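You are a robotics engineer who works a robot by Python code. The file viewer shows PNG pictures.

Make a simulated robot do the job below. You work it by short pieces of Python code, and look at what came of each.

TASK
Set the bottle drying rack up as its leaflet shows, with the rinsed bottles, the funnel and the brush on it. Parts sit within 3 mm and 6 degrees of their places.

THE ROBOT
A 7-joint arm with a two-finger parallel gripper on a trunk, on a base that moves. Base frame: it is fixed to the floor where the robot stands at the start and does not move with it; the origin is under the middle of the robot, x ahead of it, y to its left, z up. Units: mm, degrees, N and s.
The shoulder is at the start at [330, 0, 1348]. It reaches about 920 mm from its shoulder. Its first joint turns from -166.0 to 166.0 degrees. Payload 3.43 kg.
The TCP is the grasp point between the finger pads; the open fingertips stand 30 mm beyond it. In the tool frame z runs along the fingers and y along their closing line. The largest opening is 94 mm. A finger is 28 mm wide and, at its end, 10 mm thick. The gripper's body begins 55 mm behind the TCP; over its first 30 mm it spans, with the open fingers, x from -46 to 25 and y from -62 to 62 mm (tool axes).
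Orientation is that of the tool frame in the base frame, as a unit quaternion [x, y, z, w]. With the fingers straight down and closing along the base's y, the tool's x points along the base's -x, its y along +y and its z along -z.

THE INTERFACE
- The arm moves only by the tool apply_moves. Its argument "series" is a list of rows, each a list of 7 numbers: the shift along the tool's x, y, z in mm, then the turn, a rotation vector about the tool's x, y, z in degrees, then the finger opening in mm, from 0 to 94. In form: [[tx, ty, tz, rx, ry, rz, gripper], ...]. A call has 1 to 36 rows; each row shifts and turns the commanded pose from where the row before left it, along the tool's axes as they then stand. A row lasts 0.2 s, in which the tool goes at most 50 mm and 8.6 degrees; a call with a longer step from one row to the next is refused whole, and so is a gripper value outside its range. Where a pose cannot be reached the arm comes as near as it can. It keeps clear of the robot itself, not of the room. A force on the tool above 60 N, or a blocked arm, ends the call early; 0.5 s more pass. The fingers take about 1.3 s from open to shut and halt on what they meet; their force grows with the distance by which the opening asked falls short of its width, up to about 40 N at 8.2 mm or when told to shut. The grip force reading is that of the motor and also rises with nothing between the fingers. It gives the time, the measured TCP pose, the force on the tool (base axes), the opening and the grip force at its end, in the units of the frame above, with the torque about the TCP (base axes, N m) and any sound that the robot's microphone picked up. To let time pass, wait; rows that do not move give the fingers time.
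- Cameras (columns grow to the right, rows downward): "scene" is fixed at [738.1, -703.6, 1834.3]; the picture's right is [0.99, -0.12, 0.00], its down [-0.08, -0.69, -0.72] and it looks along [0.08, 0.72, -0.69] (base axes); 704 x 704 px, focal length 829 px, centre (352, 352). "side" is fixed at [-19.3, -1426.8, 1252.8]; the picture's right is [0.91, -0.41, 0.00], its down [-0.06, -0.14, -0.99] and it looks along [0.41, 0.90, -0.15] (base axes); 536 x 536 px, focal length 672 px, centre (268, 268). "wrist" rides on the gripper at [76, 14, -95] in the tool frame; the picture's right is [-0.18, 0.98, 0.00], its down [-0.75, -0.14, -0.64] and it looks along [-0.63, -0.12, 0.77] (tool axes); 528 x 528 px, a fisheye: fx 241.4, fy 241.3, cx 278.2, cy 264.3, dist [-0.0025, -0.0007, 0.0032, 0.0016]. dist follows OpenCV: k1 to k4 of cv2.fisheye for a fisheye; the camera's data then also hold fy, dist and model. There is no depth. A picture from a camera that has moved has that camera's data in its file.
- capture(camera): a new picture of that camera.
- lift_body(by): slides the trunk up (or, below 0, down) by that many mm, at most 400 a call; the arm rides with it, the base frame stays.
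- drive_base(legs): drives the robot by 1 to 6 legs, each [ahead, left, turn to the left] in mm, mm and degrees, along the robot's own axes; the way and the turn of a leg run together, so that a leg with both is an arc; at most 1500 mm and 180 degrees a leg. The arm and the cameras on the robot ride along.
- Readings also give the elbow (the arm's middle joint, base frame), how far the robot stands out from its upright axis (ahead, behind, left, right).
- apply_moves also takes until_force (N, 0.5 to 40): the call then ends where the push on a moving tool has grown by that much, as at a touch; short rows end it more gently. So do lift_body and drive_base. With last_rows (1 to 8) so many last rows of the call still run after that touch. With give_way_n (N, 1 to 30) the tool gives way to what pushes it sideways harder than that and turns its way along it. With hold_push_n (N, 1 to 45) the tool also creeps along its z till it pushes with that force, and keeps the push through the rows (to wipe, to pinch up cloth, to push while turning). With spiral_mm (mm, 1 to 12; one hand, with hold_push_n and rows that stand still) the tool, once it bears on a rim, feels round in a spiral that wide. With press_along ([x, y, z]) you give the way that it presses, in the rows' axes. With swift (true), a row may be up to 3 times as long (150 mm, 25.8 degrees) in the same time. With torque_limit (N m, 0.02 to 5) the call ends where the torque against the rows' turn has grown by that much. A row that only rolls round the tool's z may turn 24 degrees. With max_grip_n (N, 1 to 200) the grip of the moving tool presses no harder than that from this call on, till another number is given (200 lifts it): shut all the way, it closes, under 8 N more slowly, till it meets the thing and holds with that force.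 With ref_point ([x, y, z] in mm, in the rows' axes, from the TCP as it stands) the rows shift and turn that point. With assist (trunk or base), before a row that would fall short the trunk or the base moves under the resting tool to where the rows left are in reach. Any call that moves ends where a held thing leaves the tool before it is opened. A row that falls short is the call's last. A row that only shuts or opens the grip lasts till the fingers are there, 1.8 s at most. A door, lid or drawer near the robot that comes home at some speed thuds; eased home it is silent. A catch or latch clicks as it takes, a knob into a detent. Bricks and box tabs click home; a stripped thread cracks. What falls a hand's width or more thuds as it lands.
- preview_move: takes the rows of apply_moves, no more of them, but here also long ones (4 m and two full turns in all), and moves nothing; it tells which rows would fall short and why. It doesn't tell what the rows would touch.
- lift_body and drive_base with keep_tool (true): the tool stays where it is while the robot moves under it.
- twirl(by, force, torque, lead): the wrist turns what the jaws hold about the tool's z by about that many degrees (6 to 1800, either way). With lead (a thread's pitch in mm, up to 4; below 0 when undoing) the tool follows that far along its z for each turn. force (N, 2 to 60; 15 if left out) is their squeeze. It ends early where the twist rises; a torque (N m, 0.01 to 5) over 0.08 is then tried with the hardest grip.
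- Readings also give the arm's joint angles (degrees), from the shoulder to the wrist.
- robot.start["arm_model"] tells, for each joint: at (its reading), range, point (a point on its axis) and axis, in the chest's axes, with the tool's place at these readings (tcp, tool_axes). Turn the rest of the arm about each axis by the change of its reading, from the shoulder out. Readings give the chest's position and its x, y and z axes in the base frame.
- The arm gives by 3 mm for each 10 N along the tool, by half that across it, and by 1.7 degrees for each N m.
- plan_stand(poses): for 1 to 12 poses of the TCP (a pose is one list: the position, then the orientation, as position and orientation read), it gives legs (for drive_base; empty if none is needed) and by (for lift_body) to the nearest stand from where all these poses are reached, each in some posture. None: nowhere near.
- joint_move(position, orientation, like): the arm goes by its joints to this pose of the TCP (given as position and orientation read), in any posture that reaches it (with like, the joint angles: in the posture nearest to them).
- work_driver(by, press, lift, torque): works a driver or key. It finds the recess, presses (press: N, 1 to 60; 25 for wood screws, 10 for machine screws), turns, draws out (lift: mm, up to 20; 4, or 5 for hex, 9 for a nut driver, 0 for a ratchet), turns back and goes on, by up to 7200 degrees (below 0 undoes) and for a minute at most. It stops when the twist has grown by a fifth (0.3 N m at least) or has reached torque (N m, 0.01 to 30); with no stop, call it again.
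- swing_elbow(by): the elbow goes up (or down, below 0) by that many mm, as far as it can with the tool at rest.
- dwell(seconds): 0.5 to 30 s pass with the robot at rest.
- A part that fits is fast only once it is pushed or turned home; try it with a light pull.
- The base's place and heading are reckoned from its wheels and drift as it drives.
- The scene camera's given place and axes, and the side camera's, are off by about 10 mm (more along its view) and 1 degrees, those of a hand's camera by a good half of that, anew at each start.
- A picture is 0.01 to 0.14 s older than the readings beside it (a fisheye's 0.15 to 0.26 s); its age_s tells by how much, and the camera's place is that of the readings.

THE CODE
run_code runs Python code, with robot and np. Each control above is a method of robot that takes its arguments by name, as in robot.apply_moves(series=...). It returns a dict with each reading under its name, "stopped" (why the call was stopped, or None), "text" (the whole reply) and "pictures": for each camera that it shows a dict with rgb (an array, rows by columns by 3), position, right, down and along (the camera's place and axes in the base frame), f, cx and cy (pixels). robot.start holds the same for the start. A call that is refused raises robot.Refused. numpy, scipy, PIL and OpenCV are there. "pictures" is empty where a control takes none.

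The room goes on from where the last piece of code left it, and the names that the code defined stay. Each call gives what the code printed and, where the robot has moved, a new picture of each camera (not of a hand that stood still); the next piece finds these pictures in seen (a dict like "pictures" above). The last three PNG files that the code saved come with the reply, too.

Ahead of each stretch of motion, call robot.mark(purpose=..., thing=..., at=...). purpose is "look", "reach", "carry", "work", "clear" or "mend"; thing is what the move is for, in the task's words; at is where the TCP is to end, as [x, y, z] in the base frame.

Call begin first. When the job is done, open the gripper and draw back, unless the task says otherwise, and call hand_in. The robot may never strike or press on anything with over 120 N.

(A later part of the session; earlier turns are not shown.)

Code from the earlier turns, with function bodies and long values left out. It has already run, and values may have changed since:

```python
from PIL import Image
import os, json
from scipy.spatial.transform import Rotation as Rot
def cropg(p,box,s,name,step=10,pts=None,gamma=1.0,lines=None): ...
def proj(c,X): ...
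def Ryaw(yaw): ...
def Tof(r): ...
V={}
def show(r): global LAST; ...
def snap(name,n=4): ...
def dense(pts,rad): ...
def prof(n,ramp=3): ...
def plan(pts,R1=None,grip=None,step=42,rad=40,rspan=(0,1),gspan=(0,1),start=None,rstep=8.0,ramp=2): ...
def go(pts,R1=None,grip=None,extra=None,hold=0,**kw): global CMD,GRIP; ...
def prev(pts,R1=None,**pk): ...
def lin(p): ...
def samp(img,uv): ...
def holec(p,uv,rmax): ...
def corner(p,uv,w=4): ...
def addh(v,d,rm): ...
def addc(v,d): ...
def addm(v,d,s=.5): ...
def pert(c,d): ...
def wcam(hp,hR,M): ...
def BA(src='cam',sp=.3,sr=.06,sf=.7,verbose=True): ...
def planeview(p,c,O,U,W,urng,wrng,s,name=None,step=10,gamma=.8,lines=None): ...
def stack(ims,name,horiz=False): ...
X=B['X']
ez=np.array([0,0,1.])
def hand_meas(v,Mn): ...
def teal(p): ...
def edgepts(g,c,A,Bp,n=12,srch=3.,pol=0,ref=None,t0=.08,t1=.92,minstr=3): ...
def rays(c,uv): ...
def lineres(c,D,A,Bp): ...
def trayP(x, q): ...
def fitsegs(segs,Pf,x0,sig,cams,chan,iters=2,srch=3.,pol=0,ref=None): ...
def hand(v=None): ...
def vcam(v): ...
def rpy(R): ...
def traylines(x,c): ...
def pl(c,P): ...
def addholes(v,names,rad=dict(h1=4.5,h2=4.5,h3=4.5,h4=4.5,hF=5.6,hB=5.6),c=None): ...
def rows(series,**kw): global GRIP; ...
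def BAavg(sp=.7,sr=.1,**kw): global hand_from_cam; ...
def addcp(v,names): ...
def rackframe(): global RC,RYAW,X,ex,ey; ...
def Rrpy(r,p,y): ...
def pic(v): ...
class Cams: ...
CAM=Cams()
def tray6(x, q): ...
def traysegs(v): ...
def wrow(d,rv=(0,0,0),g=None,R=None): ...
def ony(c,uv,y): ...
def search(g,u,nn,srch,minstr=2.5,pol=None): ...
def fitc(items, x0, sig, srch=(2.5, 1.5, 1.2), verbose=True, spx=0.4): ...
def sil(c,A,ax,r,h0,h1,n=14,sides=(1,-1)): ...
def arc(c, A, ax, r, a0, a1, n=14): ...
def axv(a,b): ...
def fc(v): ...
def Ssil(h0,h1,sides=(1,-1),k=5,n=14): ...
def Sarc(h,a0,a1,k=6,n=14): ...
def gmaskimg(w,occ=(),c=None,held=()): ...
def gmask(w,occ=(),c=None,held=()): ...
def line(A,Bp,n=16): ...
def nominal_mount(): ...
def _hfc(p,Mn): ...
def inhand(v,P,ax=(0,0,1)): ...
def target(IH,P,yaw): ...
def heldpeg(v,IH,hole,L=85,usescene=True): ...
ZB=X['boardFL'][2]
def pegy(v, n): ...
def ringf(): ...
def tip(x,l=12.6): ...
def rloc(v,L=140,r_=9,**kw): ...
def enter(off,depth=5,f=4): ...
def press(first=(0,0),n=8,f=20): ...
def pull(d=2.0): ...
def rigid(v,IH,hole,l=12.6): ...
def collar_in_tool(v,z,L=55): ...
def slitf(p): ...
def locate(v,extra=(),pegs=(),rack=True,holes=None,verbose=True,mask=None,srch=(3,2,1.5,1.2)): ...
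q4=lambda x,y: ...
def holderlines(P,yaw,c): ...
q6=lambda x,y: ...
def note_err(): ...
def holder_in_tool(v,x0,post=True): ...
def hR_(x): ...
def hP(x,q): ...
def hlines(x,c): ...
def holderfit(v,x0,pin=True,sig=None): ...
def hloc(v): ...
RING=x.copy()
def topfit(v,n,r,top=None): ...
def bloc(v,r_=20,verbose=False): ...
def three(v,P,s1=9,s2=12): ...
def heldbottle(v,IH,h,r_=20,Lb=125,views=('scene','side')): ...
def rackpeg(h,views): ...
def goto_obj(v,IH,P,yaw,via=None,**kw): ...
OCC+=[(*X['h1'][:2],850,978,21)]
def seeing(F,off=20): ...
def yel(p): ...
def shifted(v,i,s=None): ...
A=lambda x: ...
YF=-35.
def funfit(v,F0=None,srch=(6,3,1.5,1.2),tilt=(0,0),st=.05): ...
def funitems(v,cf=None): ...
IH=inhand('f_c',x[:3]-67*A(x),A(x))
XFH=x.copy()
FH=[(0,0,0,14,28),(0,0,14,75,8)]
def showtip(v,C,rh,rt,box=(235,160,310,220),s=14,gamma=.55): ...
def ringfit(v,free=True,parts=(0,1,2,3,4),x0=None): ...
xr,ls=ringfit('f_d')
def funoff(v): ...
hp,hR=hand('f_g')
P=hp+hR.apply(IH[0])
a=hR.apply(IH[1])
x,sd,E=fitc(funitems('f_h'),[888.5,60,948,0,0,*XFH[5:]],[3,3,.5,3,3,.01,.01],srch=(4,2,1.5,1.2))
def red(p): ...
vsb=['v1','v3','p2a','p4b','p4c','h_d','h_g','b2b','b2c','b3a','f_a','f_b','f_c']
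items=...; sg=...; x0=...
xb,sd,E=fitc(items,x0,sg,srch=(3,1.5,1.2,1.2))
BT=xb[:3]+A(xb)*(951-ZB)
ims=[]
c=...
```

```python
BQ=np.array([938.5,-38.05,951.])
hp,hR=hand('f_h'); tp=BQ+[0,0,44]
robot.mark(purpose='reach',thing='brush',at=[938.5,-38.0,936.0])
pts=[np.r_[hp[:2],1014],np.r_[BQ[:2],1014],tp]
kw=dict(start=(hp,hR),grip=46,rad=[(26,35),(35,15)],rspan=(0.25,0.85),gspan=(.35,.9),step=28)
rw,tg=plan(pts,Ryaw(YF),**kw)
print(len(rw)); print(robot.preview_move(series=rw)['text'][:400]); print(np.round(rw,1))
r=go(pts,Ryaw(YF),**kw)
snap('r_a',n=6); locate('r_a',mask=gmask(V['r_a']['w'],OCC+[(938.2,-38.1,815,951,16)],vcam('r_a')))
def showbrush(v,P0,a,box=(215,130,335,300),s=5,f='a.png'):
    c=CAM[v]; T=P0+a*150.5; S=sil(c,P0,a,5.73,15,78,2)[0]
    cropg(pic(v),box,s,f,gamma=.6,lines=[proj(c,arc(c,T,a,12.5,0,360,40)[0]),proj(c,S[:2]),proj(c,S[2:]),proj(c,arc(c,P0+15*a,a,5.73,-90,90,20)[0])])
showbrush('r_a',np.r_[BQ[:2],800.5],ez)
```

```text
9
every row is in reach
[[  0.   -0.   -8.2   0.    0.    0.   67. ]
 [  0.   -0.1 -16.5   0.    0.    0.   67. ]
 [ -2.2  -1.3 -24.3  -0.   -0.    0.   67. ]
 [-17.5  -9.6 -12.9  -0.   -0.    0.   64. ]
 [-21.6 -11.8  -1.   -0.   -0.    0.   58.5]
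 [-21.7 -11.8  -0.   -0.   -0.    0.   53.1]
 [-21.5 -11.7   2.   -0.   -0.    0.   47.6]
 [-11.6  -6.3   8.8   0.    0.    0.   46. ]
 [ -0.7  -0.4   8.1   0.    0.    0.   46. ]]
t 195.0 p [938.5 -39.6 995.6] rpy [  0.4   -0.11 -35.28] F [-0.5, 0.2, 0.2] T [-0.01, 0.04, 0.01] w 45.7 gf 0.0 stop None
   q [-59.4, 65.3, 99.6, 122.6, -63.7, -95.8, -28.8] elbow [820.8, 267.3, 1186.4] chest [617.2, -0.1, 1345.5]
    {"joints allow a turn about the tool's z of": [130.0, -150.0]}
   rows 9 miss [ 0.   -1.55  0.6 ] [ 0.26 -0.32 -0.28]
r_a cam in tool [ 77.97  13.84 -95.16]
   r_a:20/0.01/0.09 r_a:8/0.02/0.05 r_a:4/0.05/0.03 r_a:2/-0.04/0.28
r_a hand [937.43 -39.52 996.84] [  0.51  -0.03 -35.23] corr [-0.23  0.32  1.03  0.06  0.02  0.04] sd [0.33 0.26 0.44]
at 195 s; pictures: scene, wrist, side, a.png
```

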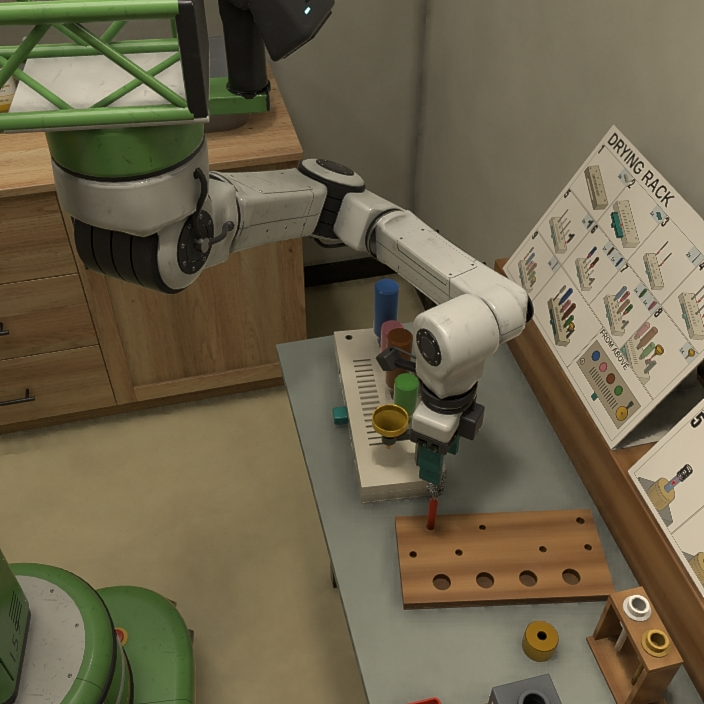

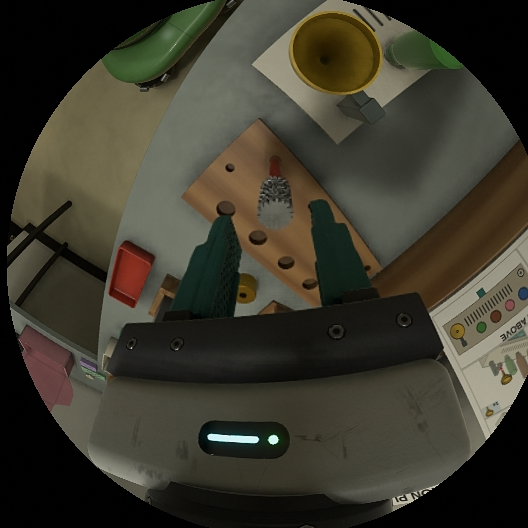

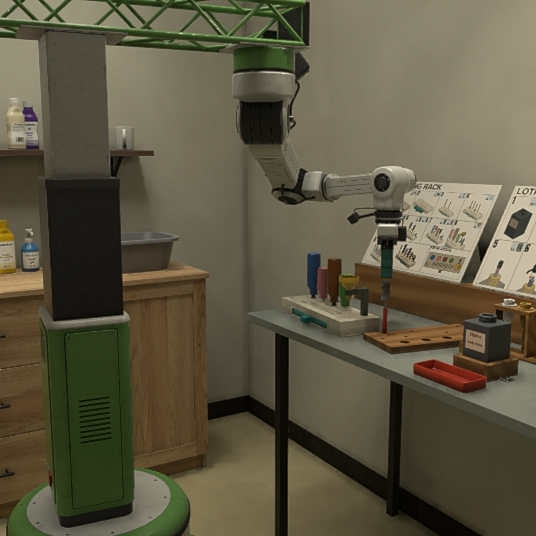

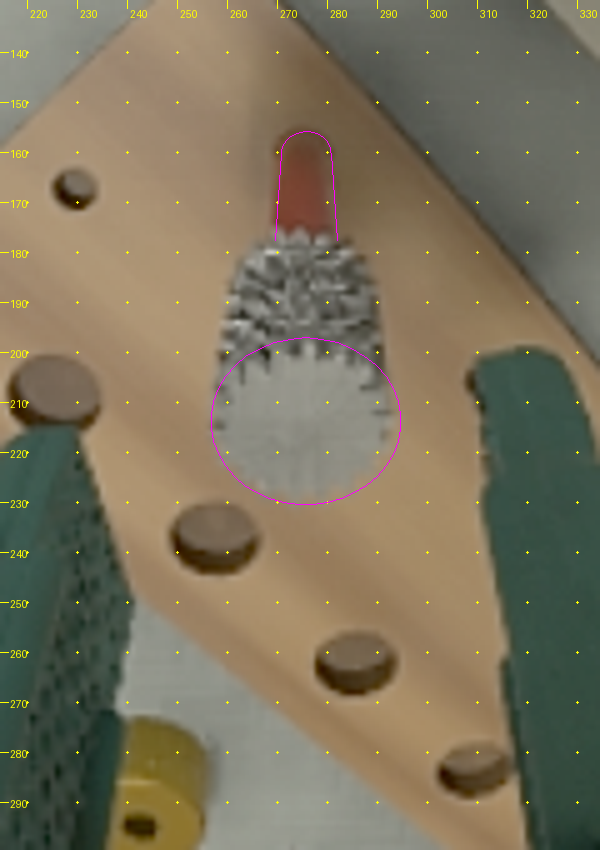

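```python
hp,hR=hand('r_a')
sp=hp+0.45*(tp-hp); sR=Rot.from_rotvec(0.45*(Ryaw(YF)*hR.inv()).as_rotvec())*hR
r=go([np.r_[BQ[:2]+[-.1,-.15],937.]],Ryaw(YF),start=(sp,sR),step=20,ramp=1)
snap('r_b',n=6); locate('r_b',mask=gmask(V['r_b']['w'],OCC+[(938.2,-38.1,815,951,16)],vcam('r_b')))
def handlefit(v,h0=4,h1=58):
    m=dict(mask=gmask(V[v]['w']))
    x,sd,E=fitc([(v,fc(v),Ssil(h0,h1,n=14),m)],[*xb[:3],0.1,0,5.73],[1,1,.01,.5,.5,.2]); print('handle',x,'shift',x[:2]-xb[:2]); return x
x=handlefit('r_b')
hp,hR=hand('r_b'); o=hR.inv().apply(x[:3]+A(x)*(925-ZB)-hp); print('offset in tool',o,hR.inv().apply(np.r_[BQ[:2],925]-hp))
showbrush('r_b',np.r_[BQ[:2],800.5],ez)
```

```text
t 196.3 p [935.4 -36.5 935. ] rpy [  0.1   -0.33 -35.28] F [0.2, -0.4, 0.4] T [0.02, 0.0, 0.0] w 45.7 gf 0.1 stop None
   q [-62.0, 61.4, 106.5, 117.9, -57.2, -89.9, -24.9] elbow [798.5, 264.3, 1162.8] chest [617.2, -0.0, 1345.5]
    {"joints allow a turn about the tool's z of": [220.0, -170.0]}
   rows 4 miss [-3.   1.7 -2. ] [-0.1  -0.33 -0.28]
r_b cam in tool [ 77.4   15.1  -93.72]
   r_b:20/-0.02/0.19 r_b:6/0.04/0.05 r_b:4/0.02/0.04
r_b hand [935.68 -37.07 935.05] [  0.11  -0.29 -35.24] corr [ 0.65 -0.56  0.57  0.   -0.02  0.06] sd [0.25 0.17 0.36]
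   r_b:24/0.06/0.38
handle [937.29 -39.16 815.45   0.58   0.54   5.66] shift [-1.09 -1.24]
offset in tool [-2.79  0.68 10.07] [-2.82  0.81 10.06]
at 196 s; pictures: scene, wrist, side, a.png
```

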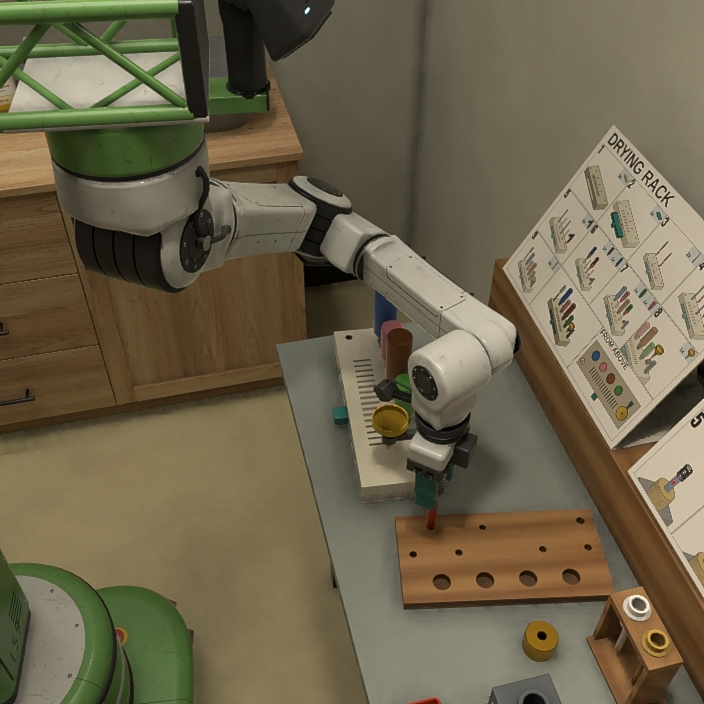

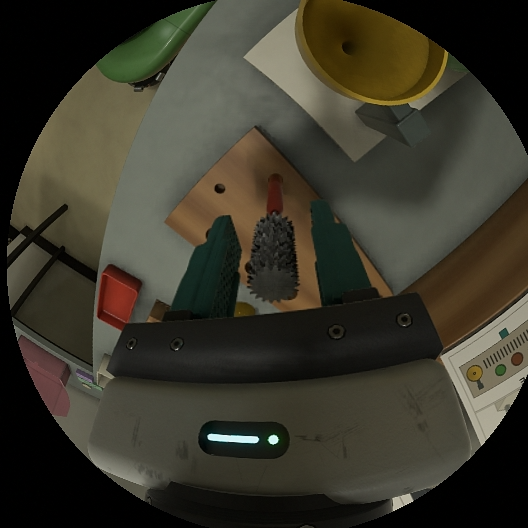

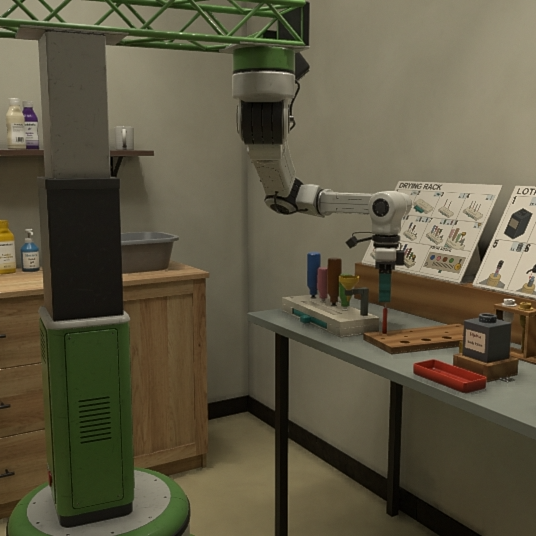

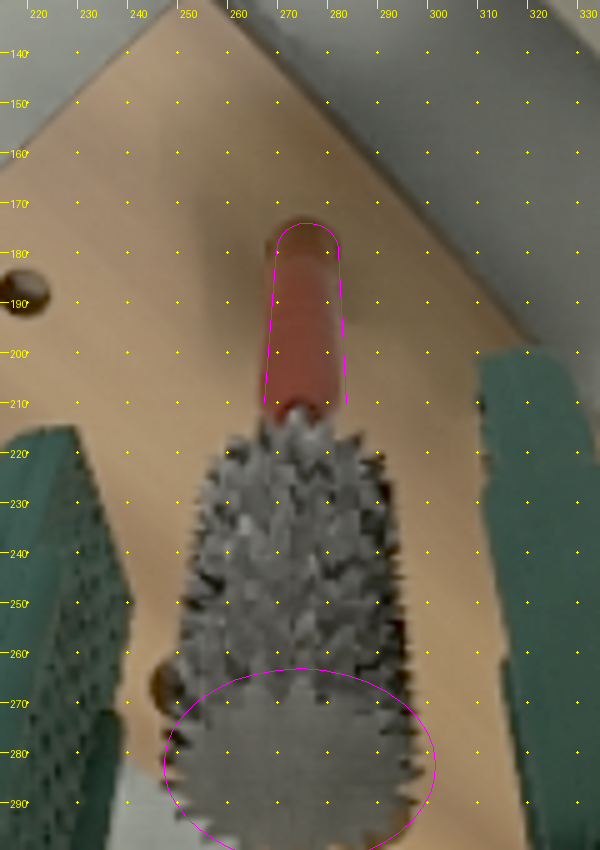

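```python
r=rows([[-2,0,0,0,0,0,34],[0,0,0,0,0,0,0]],max_grip_n=20)
snap('r_c',n=8); locate('r_c',mask=gmask(V['r_c']['w'],OCC+[(938.2,-38.1,815,951,16)],vcam('r_c')))
x=handlefit('r_c',10,58)
showbrush('r_c',np.r_[BQ[:2],800.5],ez)
three('r_c',np.r_[BQ[:2],840])
```

```text
t 198.1 p [938.8 -38.2 936.6] rpy [ -0.04  -0.25 -35.28] F [-0.7, 0.1, -0.5] T [-0.01, 0.01, 0.01] w 21.1 gf 19.1 stop None
   q [-61.5, 61.4, 106.0, 117.4, -57.6, -90.2, -24.8] elbow [804.2, 265.1, 1159.6] chest [617.1, -0.0, 1345.5]
    {"joints allow a turn about the tool's z of": [220.0, -170.0]}
r_c cam in tool [ 75.69  15.06 -94.55]
   r_c:18/-0.01/0.08 r_c:8/-0.05/0.07 r_c:4/-0.06/0.04
r_c hand [938.45 -38.36 935.53] [ -0.11  -0.2  -35.21] corr [-0.67  0.37 -0.98 -0.02  0.02  0.04] sd [0.25 0.17 0.35]
   r_c:26/0.10/0.39
handle [937.89 -38.46 815.45   0.06  -0.01   5.69] shift [-0.49 -0.53]
at 198 s; pictures: scene, wrist, side, a.png, b.png
```

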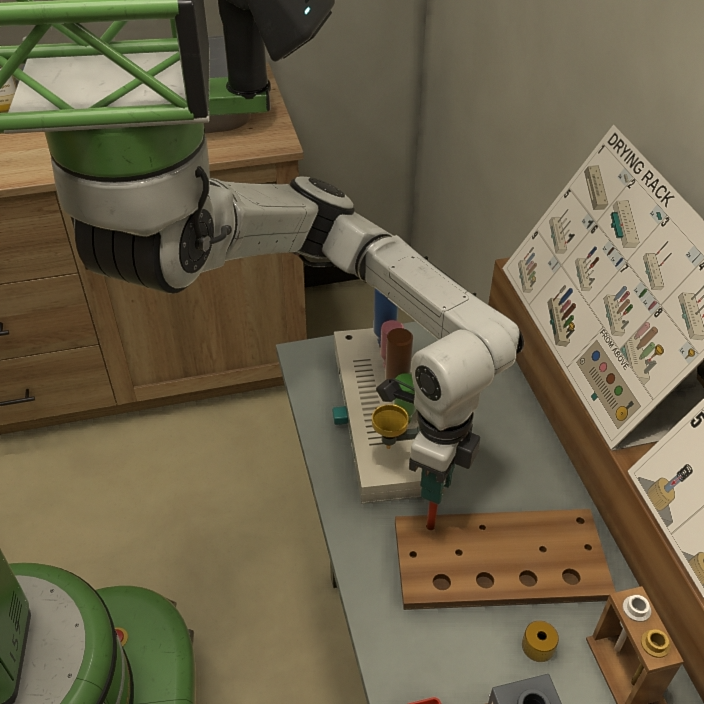

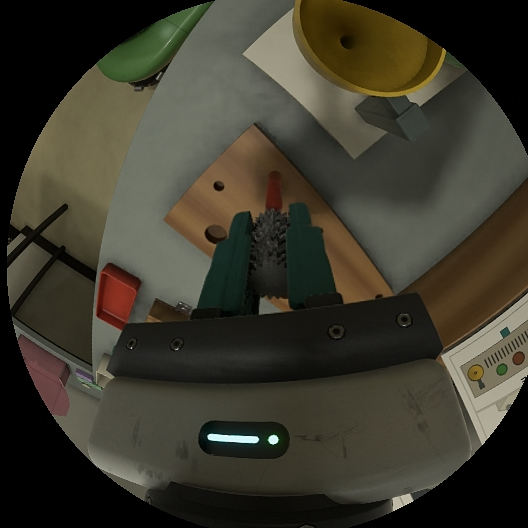

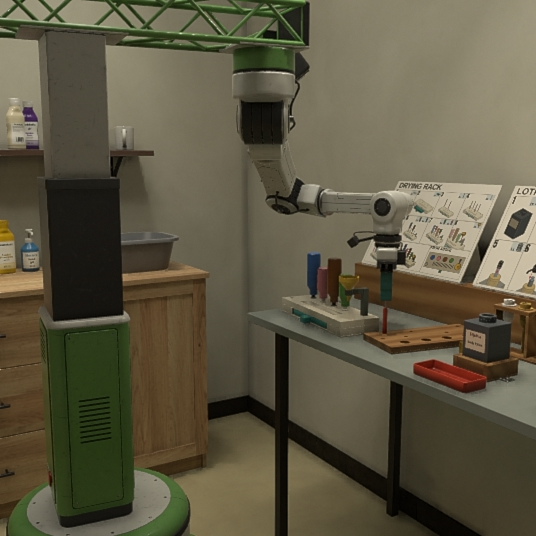

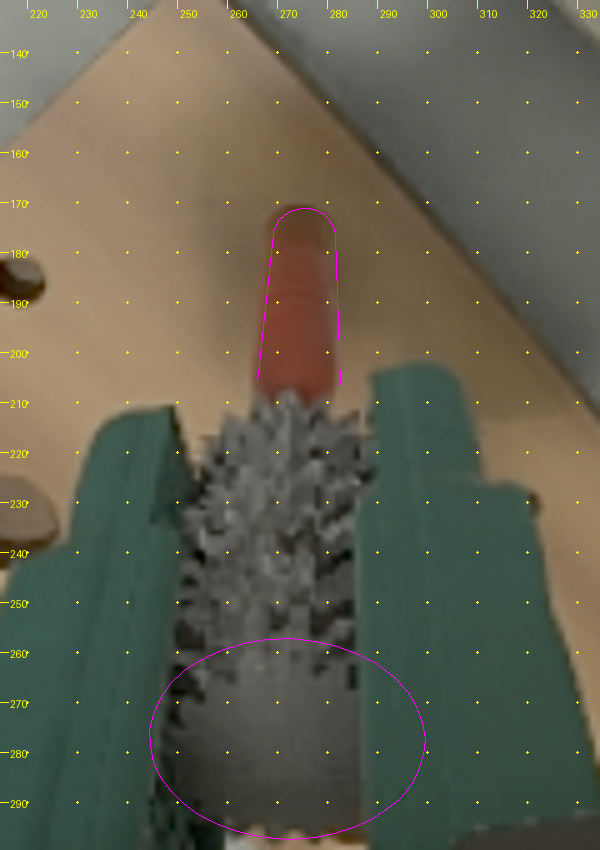

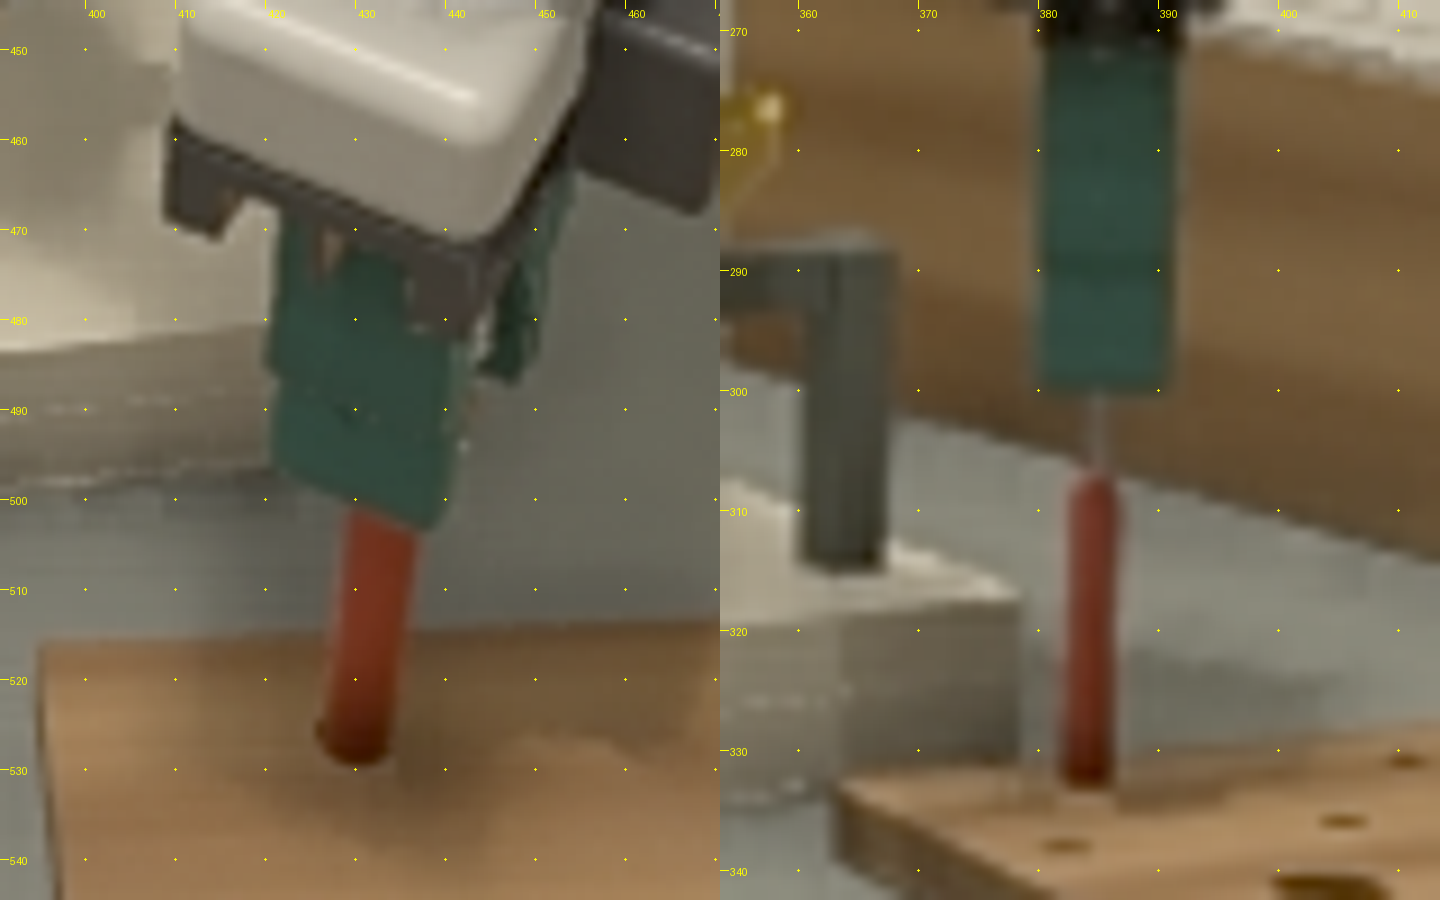

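```python
IH=inhand('r_c',np.r_[x[:2]-[.05,0],800.5],axv(0.2,0.03)); print(IH)
hp,hR=hand('r_c')
tp,tR=target(IH,X['hB']+[0,0,12],YF)
robot.mark(purpose='carry',thing='brush',at=[float(tp[0]),float(tp[1]),float(tp[2]-35)])
pts=[np.r_[hp[:2],1015],np.array([818,-8,1022.]),np.r_[tp[:2],1020],tp]
kw=dict(start=(hp,hR),rad=[(40,40),(70,90),(45,24)],rspan=(0.15,0.8),step=36,ramp=3)
rw,tg=plan(pts,tR,**kw); print(len(rw)); print(robot.preview_move(series=rw)['text'][:600]); print(np.round(rw[:4],1))
P_,s_=dense([hp]+pts,kw['rad'])
for nm,C_,r_ in (('funnel',RING,26),('green',X['h4'],18),('brown',X['h3'],20),('pink',X['h2'],18),('blue',X['h1'],20)):
    print(nm,np.linalg.norm(P_[:,:2]-C_[:2],axis=1).min()-r_-6)
```

```text
(array([  0.92,  -0.17, 135.03]), array([-0.01,  0.  , -1.  ]))
19
every row is in reach
[[ -0.   -0.   -8.5   0.    0.    0.    0. ]
 [ -0.1  -0.  -17.    0.    0.    0.    0. ]
 [  0.8  -0.4 -25.4   0.    0.    0.    0. ]
 [ 17.9  -7.  -26.4  -0.   -0.   -0.    0. ]]
funnel 29.316518740128217
green 86.75306379971956
brown 97.56843640854159
pink 54.66703484210515
blue 35.42827885954436
at 198 s; pictures: scene, wrist, side
```

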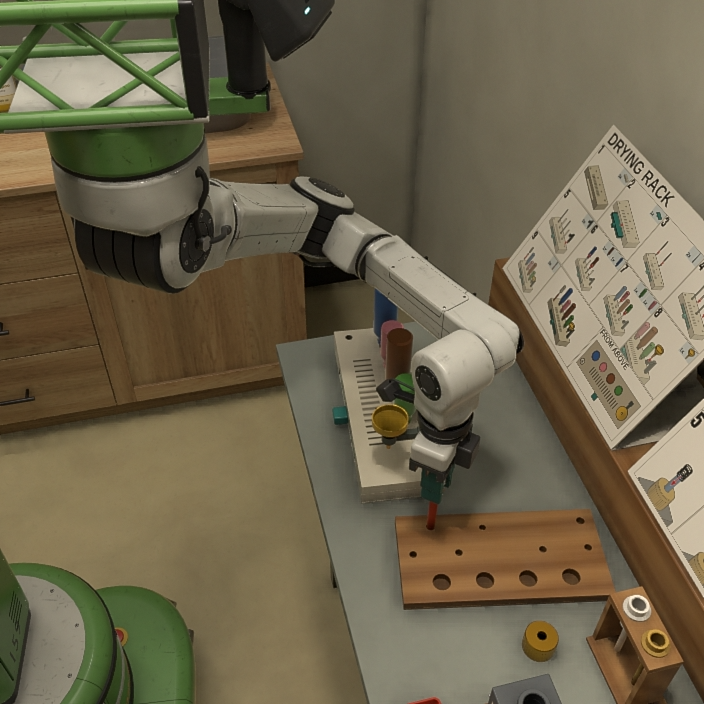

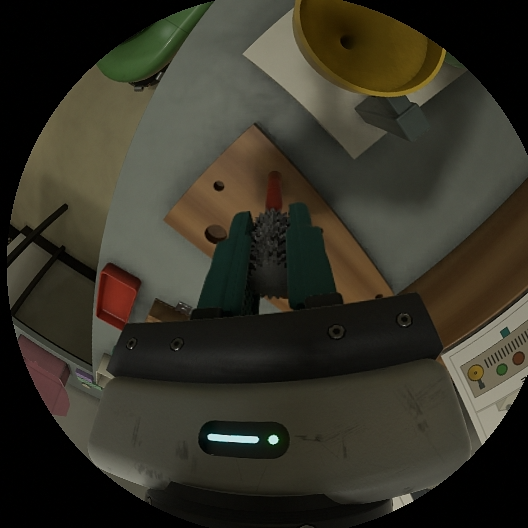

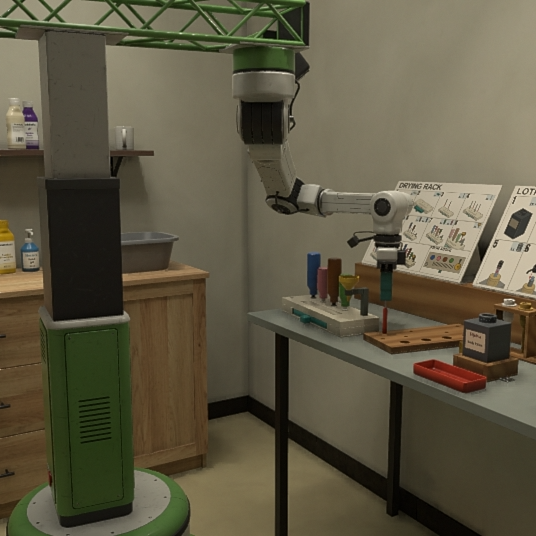

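```python
pts=[np.r_[hp[:2],1060],np.array([826,20,1112.]),np.r_[tp[:2],1040],tp]
kw=dict(start=(hp,hR),rad=[(80,50),(70,110),(60,42)],rspan=(0.15,0.8),step=38,ramp=3)
rw,tg=plan(pts,tR,**kw); pv=robot.preview_move(series=rw)['text']; print(len(rw),pv[:600]); print(np.round(rw[:4],1))
P_,s_=dense([hp]+pts,kw['rad']); cl={}
for nm,C_,r_,zt in (('funnel',RING,26,949),('green',X['h4'],18,939),('brown',X['h3'],20,978),('pink',X['h2'],18,939),('blue',X['h1'],20,978)):
    dl=np.maximum(np.linalg.norm(P_[:,:2]-C_[:2],axis=1)-r_-6,0); dz=np.maximum(P_[:,2]-135-zt,0); cl[nm]=np.hypot(dl,dz).min()
print(cl)
if 'every row is in reach' in pv and min(cl.values())>25:
    r=go(pts,tR,**kw)
    BH=[(0,0,-20,35,14),(0,0,35,138,8)]
    snap('r_d',n=10); locate('r_d',mask=gmask(V['r_d']['w'],OCC,vcam('r_d'),held=BH)); rigid('r_d',IH,'hB',l=0)
    showtip('r_d',X['hB'],6.35,5.73,box=(240,140,315,215),gamma=.7)
    three('r_d',X['hB']+[0,0,0])
```

```text
19 every row is in reach
[[ -0.   -0.   -9.4   0.    0.    0.    0. ]
 [ -0.1  -0.  -18.7   0.    0.    0.    0. ]
 [  0.2  -0.1 -28.1   0.    0.    0.    0. ]
 [  5.2  -0.8 -37.   -0.   -0.   -0.    0. ]]
{'funnel': np.float64(23.798662441680587), 'green': np.float64(64.87369468816438), 'brown': np.float64(85.14349209937983), 'pink': np.float64(48.74515052731239), 'blue': np.float64(35.15160010031078)}
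at 198 s; pictures: scene, wrist, side
```

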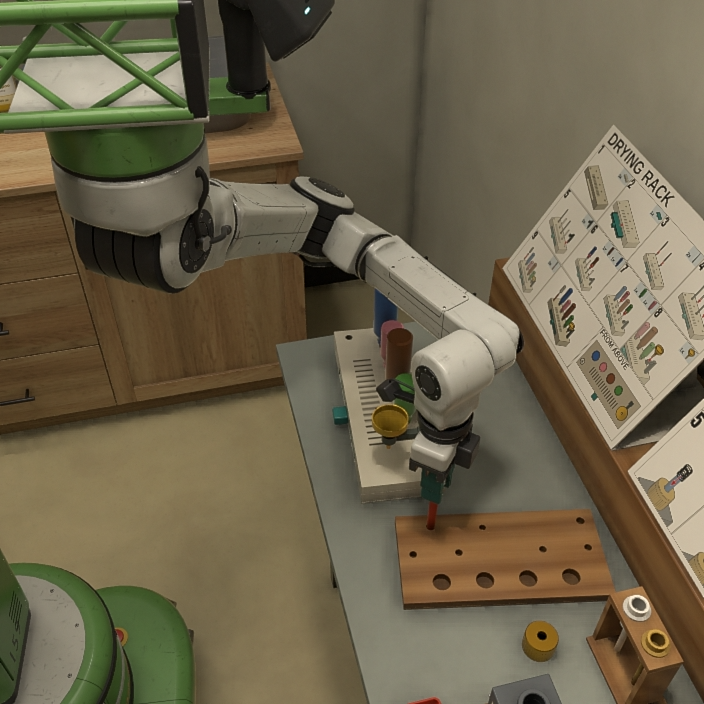

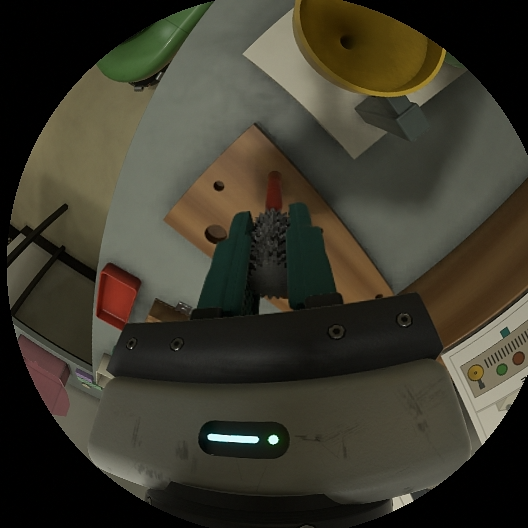

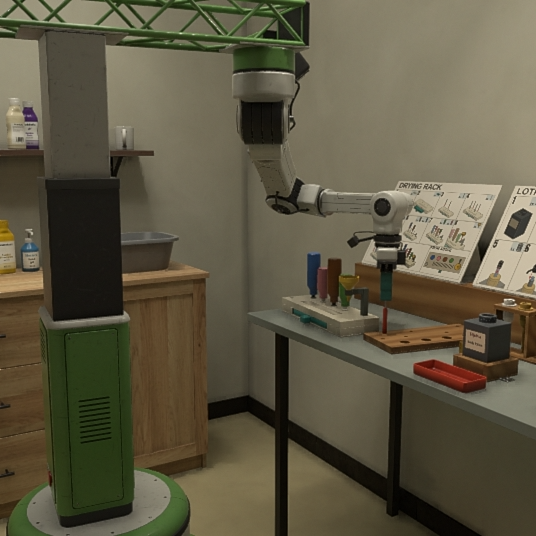

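```python
pts=[np.r_[hp[:2],1125],np.array([845,90,1135.]),np.r_[tp[:2],1050],tp]
kw=dict(start=(hp,hR),rad=[(100,60),(70,100),(60,50)],rspan=(0.15,0.8),step=40,ramp=3)
rw,tg=plan(pts,tR,**kw); pv=robot.preview_move(series=rw)['text']; print(len(rw),pv[:600]); print(np.round(rw[:4],1))
P_,s_=dense([hp]+pts,kw['rad']); cl={}
for nm,C_,r_,zt in (('funnel',RING,26,949),('green',X['h4'],18,939),('brown',X['h3'],20,978),('pink',X['h2'],18,939),('blue',X['h1'],20,978)):
    dl=np.maximum(np.linalg.norm(P_[:,:2]-C_[:2],axis=1)-r_-6,0); dz=np.maximum(P_[:,2]-135-zt,0); cl[nm]=np.hypot(dl,dz).min()
print(cl)
if 'every row is in reach' in pv and min(cl.values())>30:
    robot.mark(purpose='carry',thing='brush',at=[float(tp[0]),float(tp[1]),float(tp[2]-35)])
    r=go(pts,tR,**kw)
    BH=[(0,0,-20,35,14),(0,0,35,138,8)]
    snap('r_d',n=10); locate('r_d',mask=gmask(V['r_d']['w'],OCC,vcam('r_d'),held=BH)); rigid('r_d',IH,'hB',l=0)
    showtip('r_d',X['hB'],6.35,5.73,box=(240,140,315,215),gamma=.7)
    three('r_d',X['hB']+[0,0,0])
```

```text
19 every row is in reach
[[ -0.   -0.   -9.9   0.    0.    0.    0. ]
 [ -0.1  -0.  -19.8   0.    0.    0.    0. ]
 [ -0.1  -0.1 -29.7   0.    0.    0.    0. ]
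 [  0.   -0.  -39.6  -0.   -0.   -0.    0. ]]
{'funnel': np.float64(44.764549153918416), 'green': np.float64(65.10158920131981), 'brown': np.float64(47.233460970381984), 'pink': np.float64(47.10080135086916), 'blue': np.float64(34.18511439185071)}
t 202.4 p [865.2 347.3 990.3] rpy [  0.18  -0.18 -34.8 ] F [-0.6, -0.2, -0.4] T [0.03, -0.03, -0.02] w 21.0 gf 18.1 stop None
   q [-109.4, 73.5, 98.8, 102.2, -71.9, -84.9, 39.9] elbow [532.8, 347.6, 1233.1] chest [617.0, 0.1, 1345.5]
    {"joints allow a turn about the tool's z of": [130.0, -230.0]}
   rows 19 miss [0.24 0.46 2.72] [0.22 0.05 0.2 ]
r_d cam in tool [ 77.36  14.26 -94.81]
   r_d:7/0.14/0.11 r_d:2/-0.11/0.01 r_d:20/-0.02/0.05 r_d:30/-0.00/0.12 r_d:45/-0.47/0.22
r_d hand [864.73 346.56 990.11] [  0.17  -0.24 -34.87] corr [-0.07 -0.4  -0.31 -0.05  0.02 -0.08] sd [0.28 0.18 0.36]
  rigid tip-hole [-0.25  0.14 14.53] tilt [ 0.01 -0.18]
at 202 s; pictures: scene, wrist, side, a.png, b.png
```

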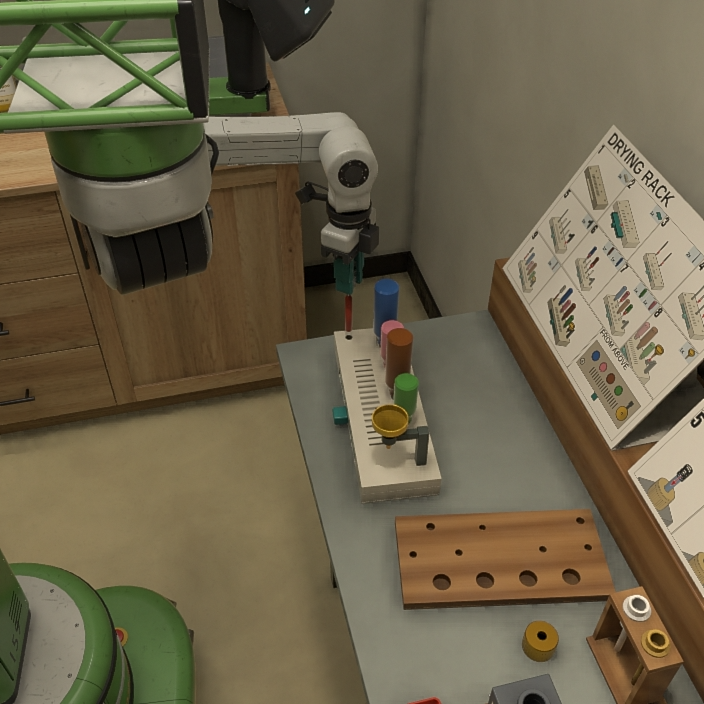

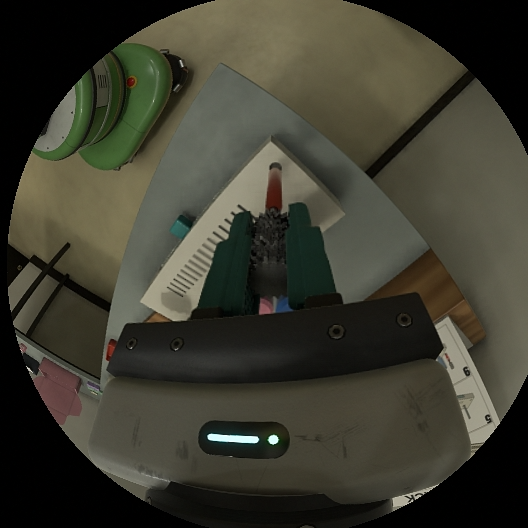

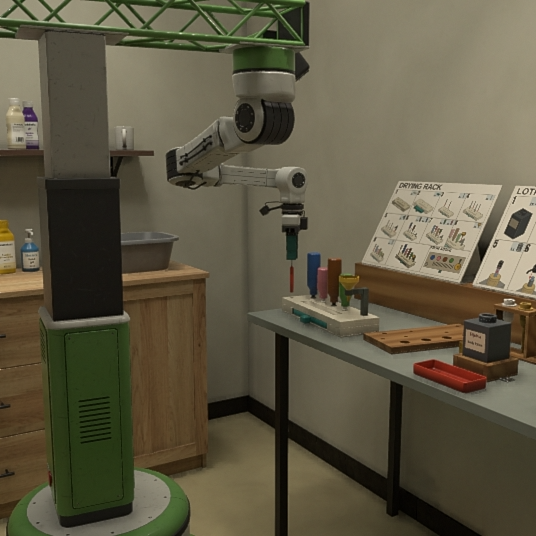

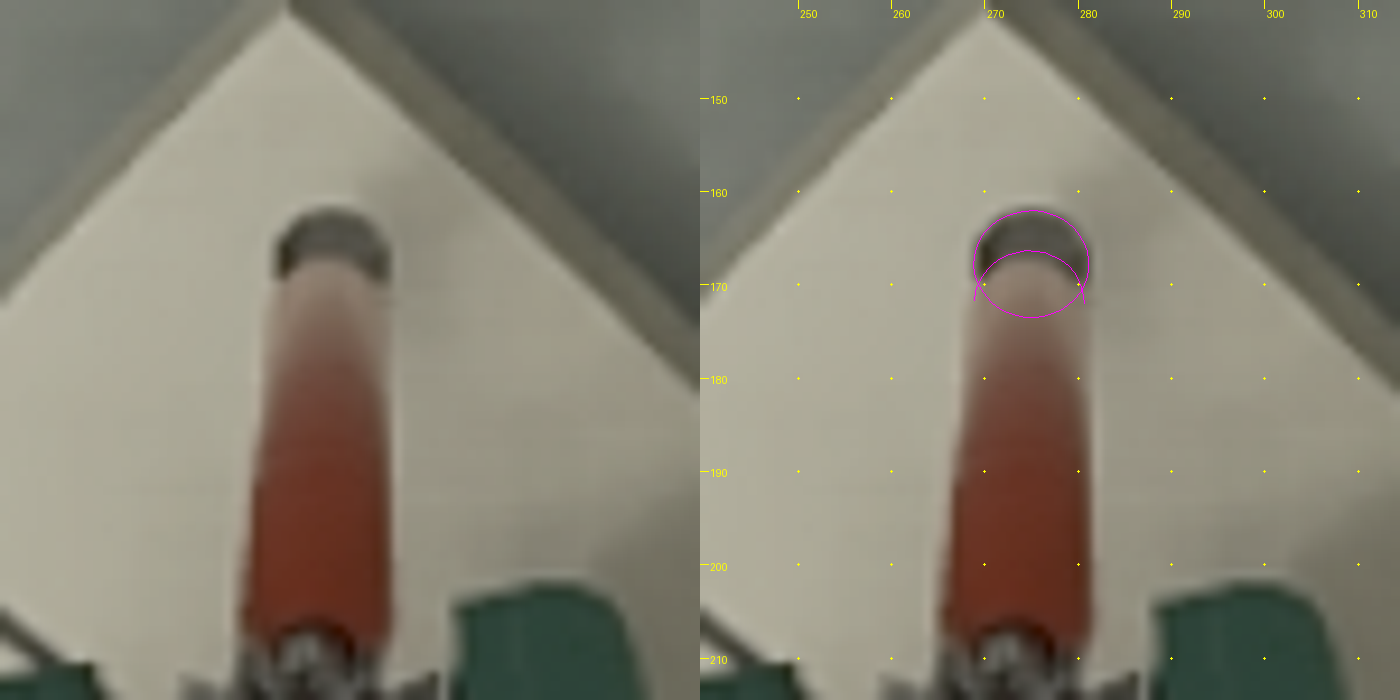

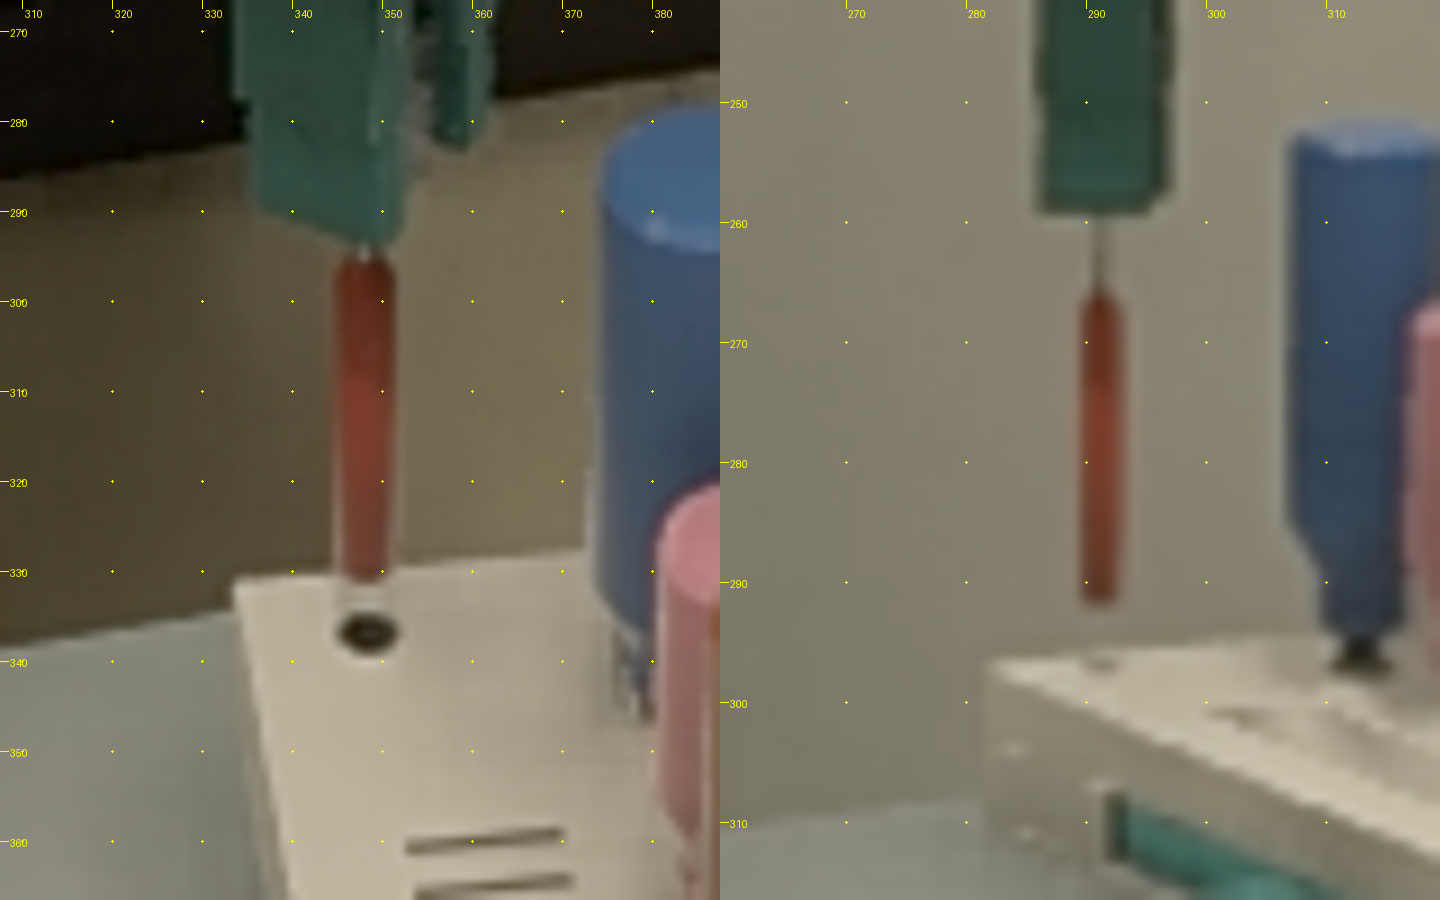

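```python
def broff(v):
    snap(v,n=8); locate(v,mask=gmask(V[v]['w'],OCC,vcam(v),held=BH),verbose=False); return rigid(v,IH,'hB',l=0)
r=rows([wrow([0.2,0,-3.7]),wrow([0,0,-4]),wrow([0,0,-3])],until_force=2.5)
o=broff('r_e'); showtip('r_e',X['hB'],6.35,5.73,box=(240,140,315,215),gamma=.7); three('r_e',X['hB'])
```

```text
t 203.5 p [864.7 345.4 980.1] rpy [  0.32  -0.26 -34.7 ] F [0.1, -0.1, 0.2] T [0.02, 0.02, 0.05] w 21.0 gf 18.3 stop None
   q [-109.3, 72.5, 99.7, 101.4, -70.7, -84.1, 40.2] elbow [535.3, 343.9, 1228.9] chest [617.0, 0.1, 1345.5]
    {"joints allow a turn about the tool's z of": [130.0, -230.0]}
r_e cam in tool [ 77.39  16.47 -93.46]
r_e hand [864.95 345.88 978.72] [  0.32  -0.25 -34.8 ] corr [ 0.23 -0.03 -0.76 -0.05  0.01  0.  ] sd [0.26 0.18 0.36]
  rigid tip-hole [ 0.19 -0.28  3.15] tilt [-0.09 -0.29]
at 203 s; pictures: scene, wrist, side, a.png, b.png
```

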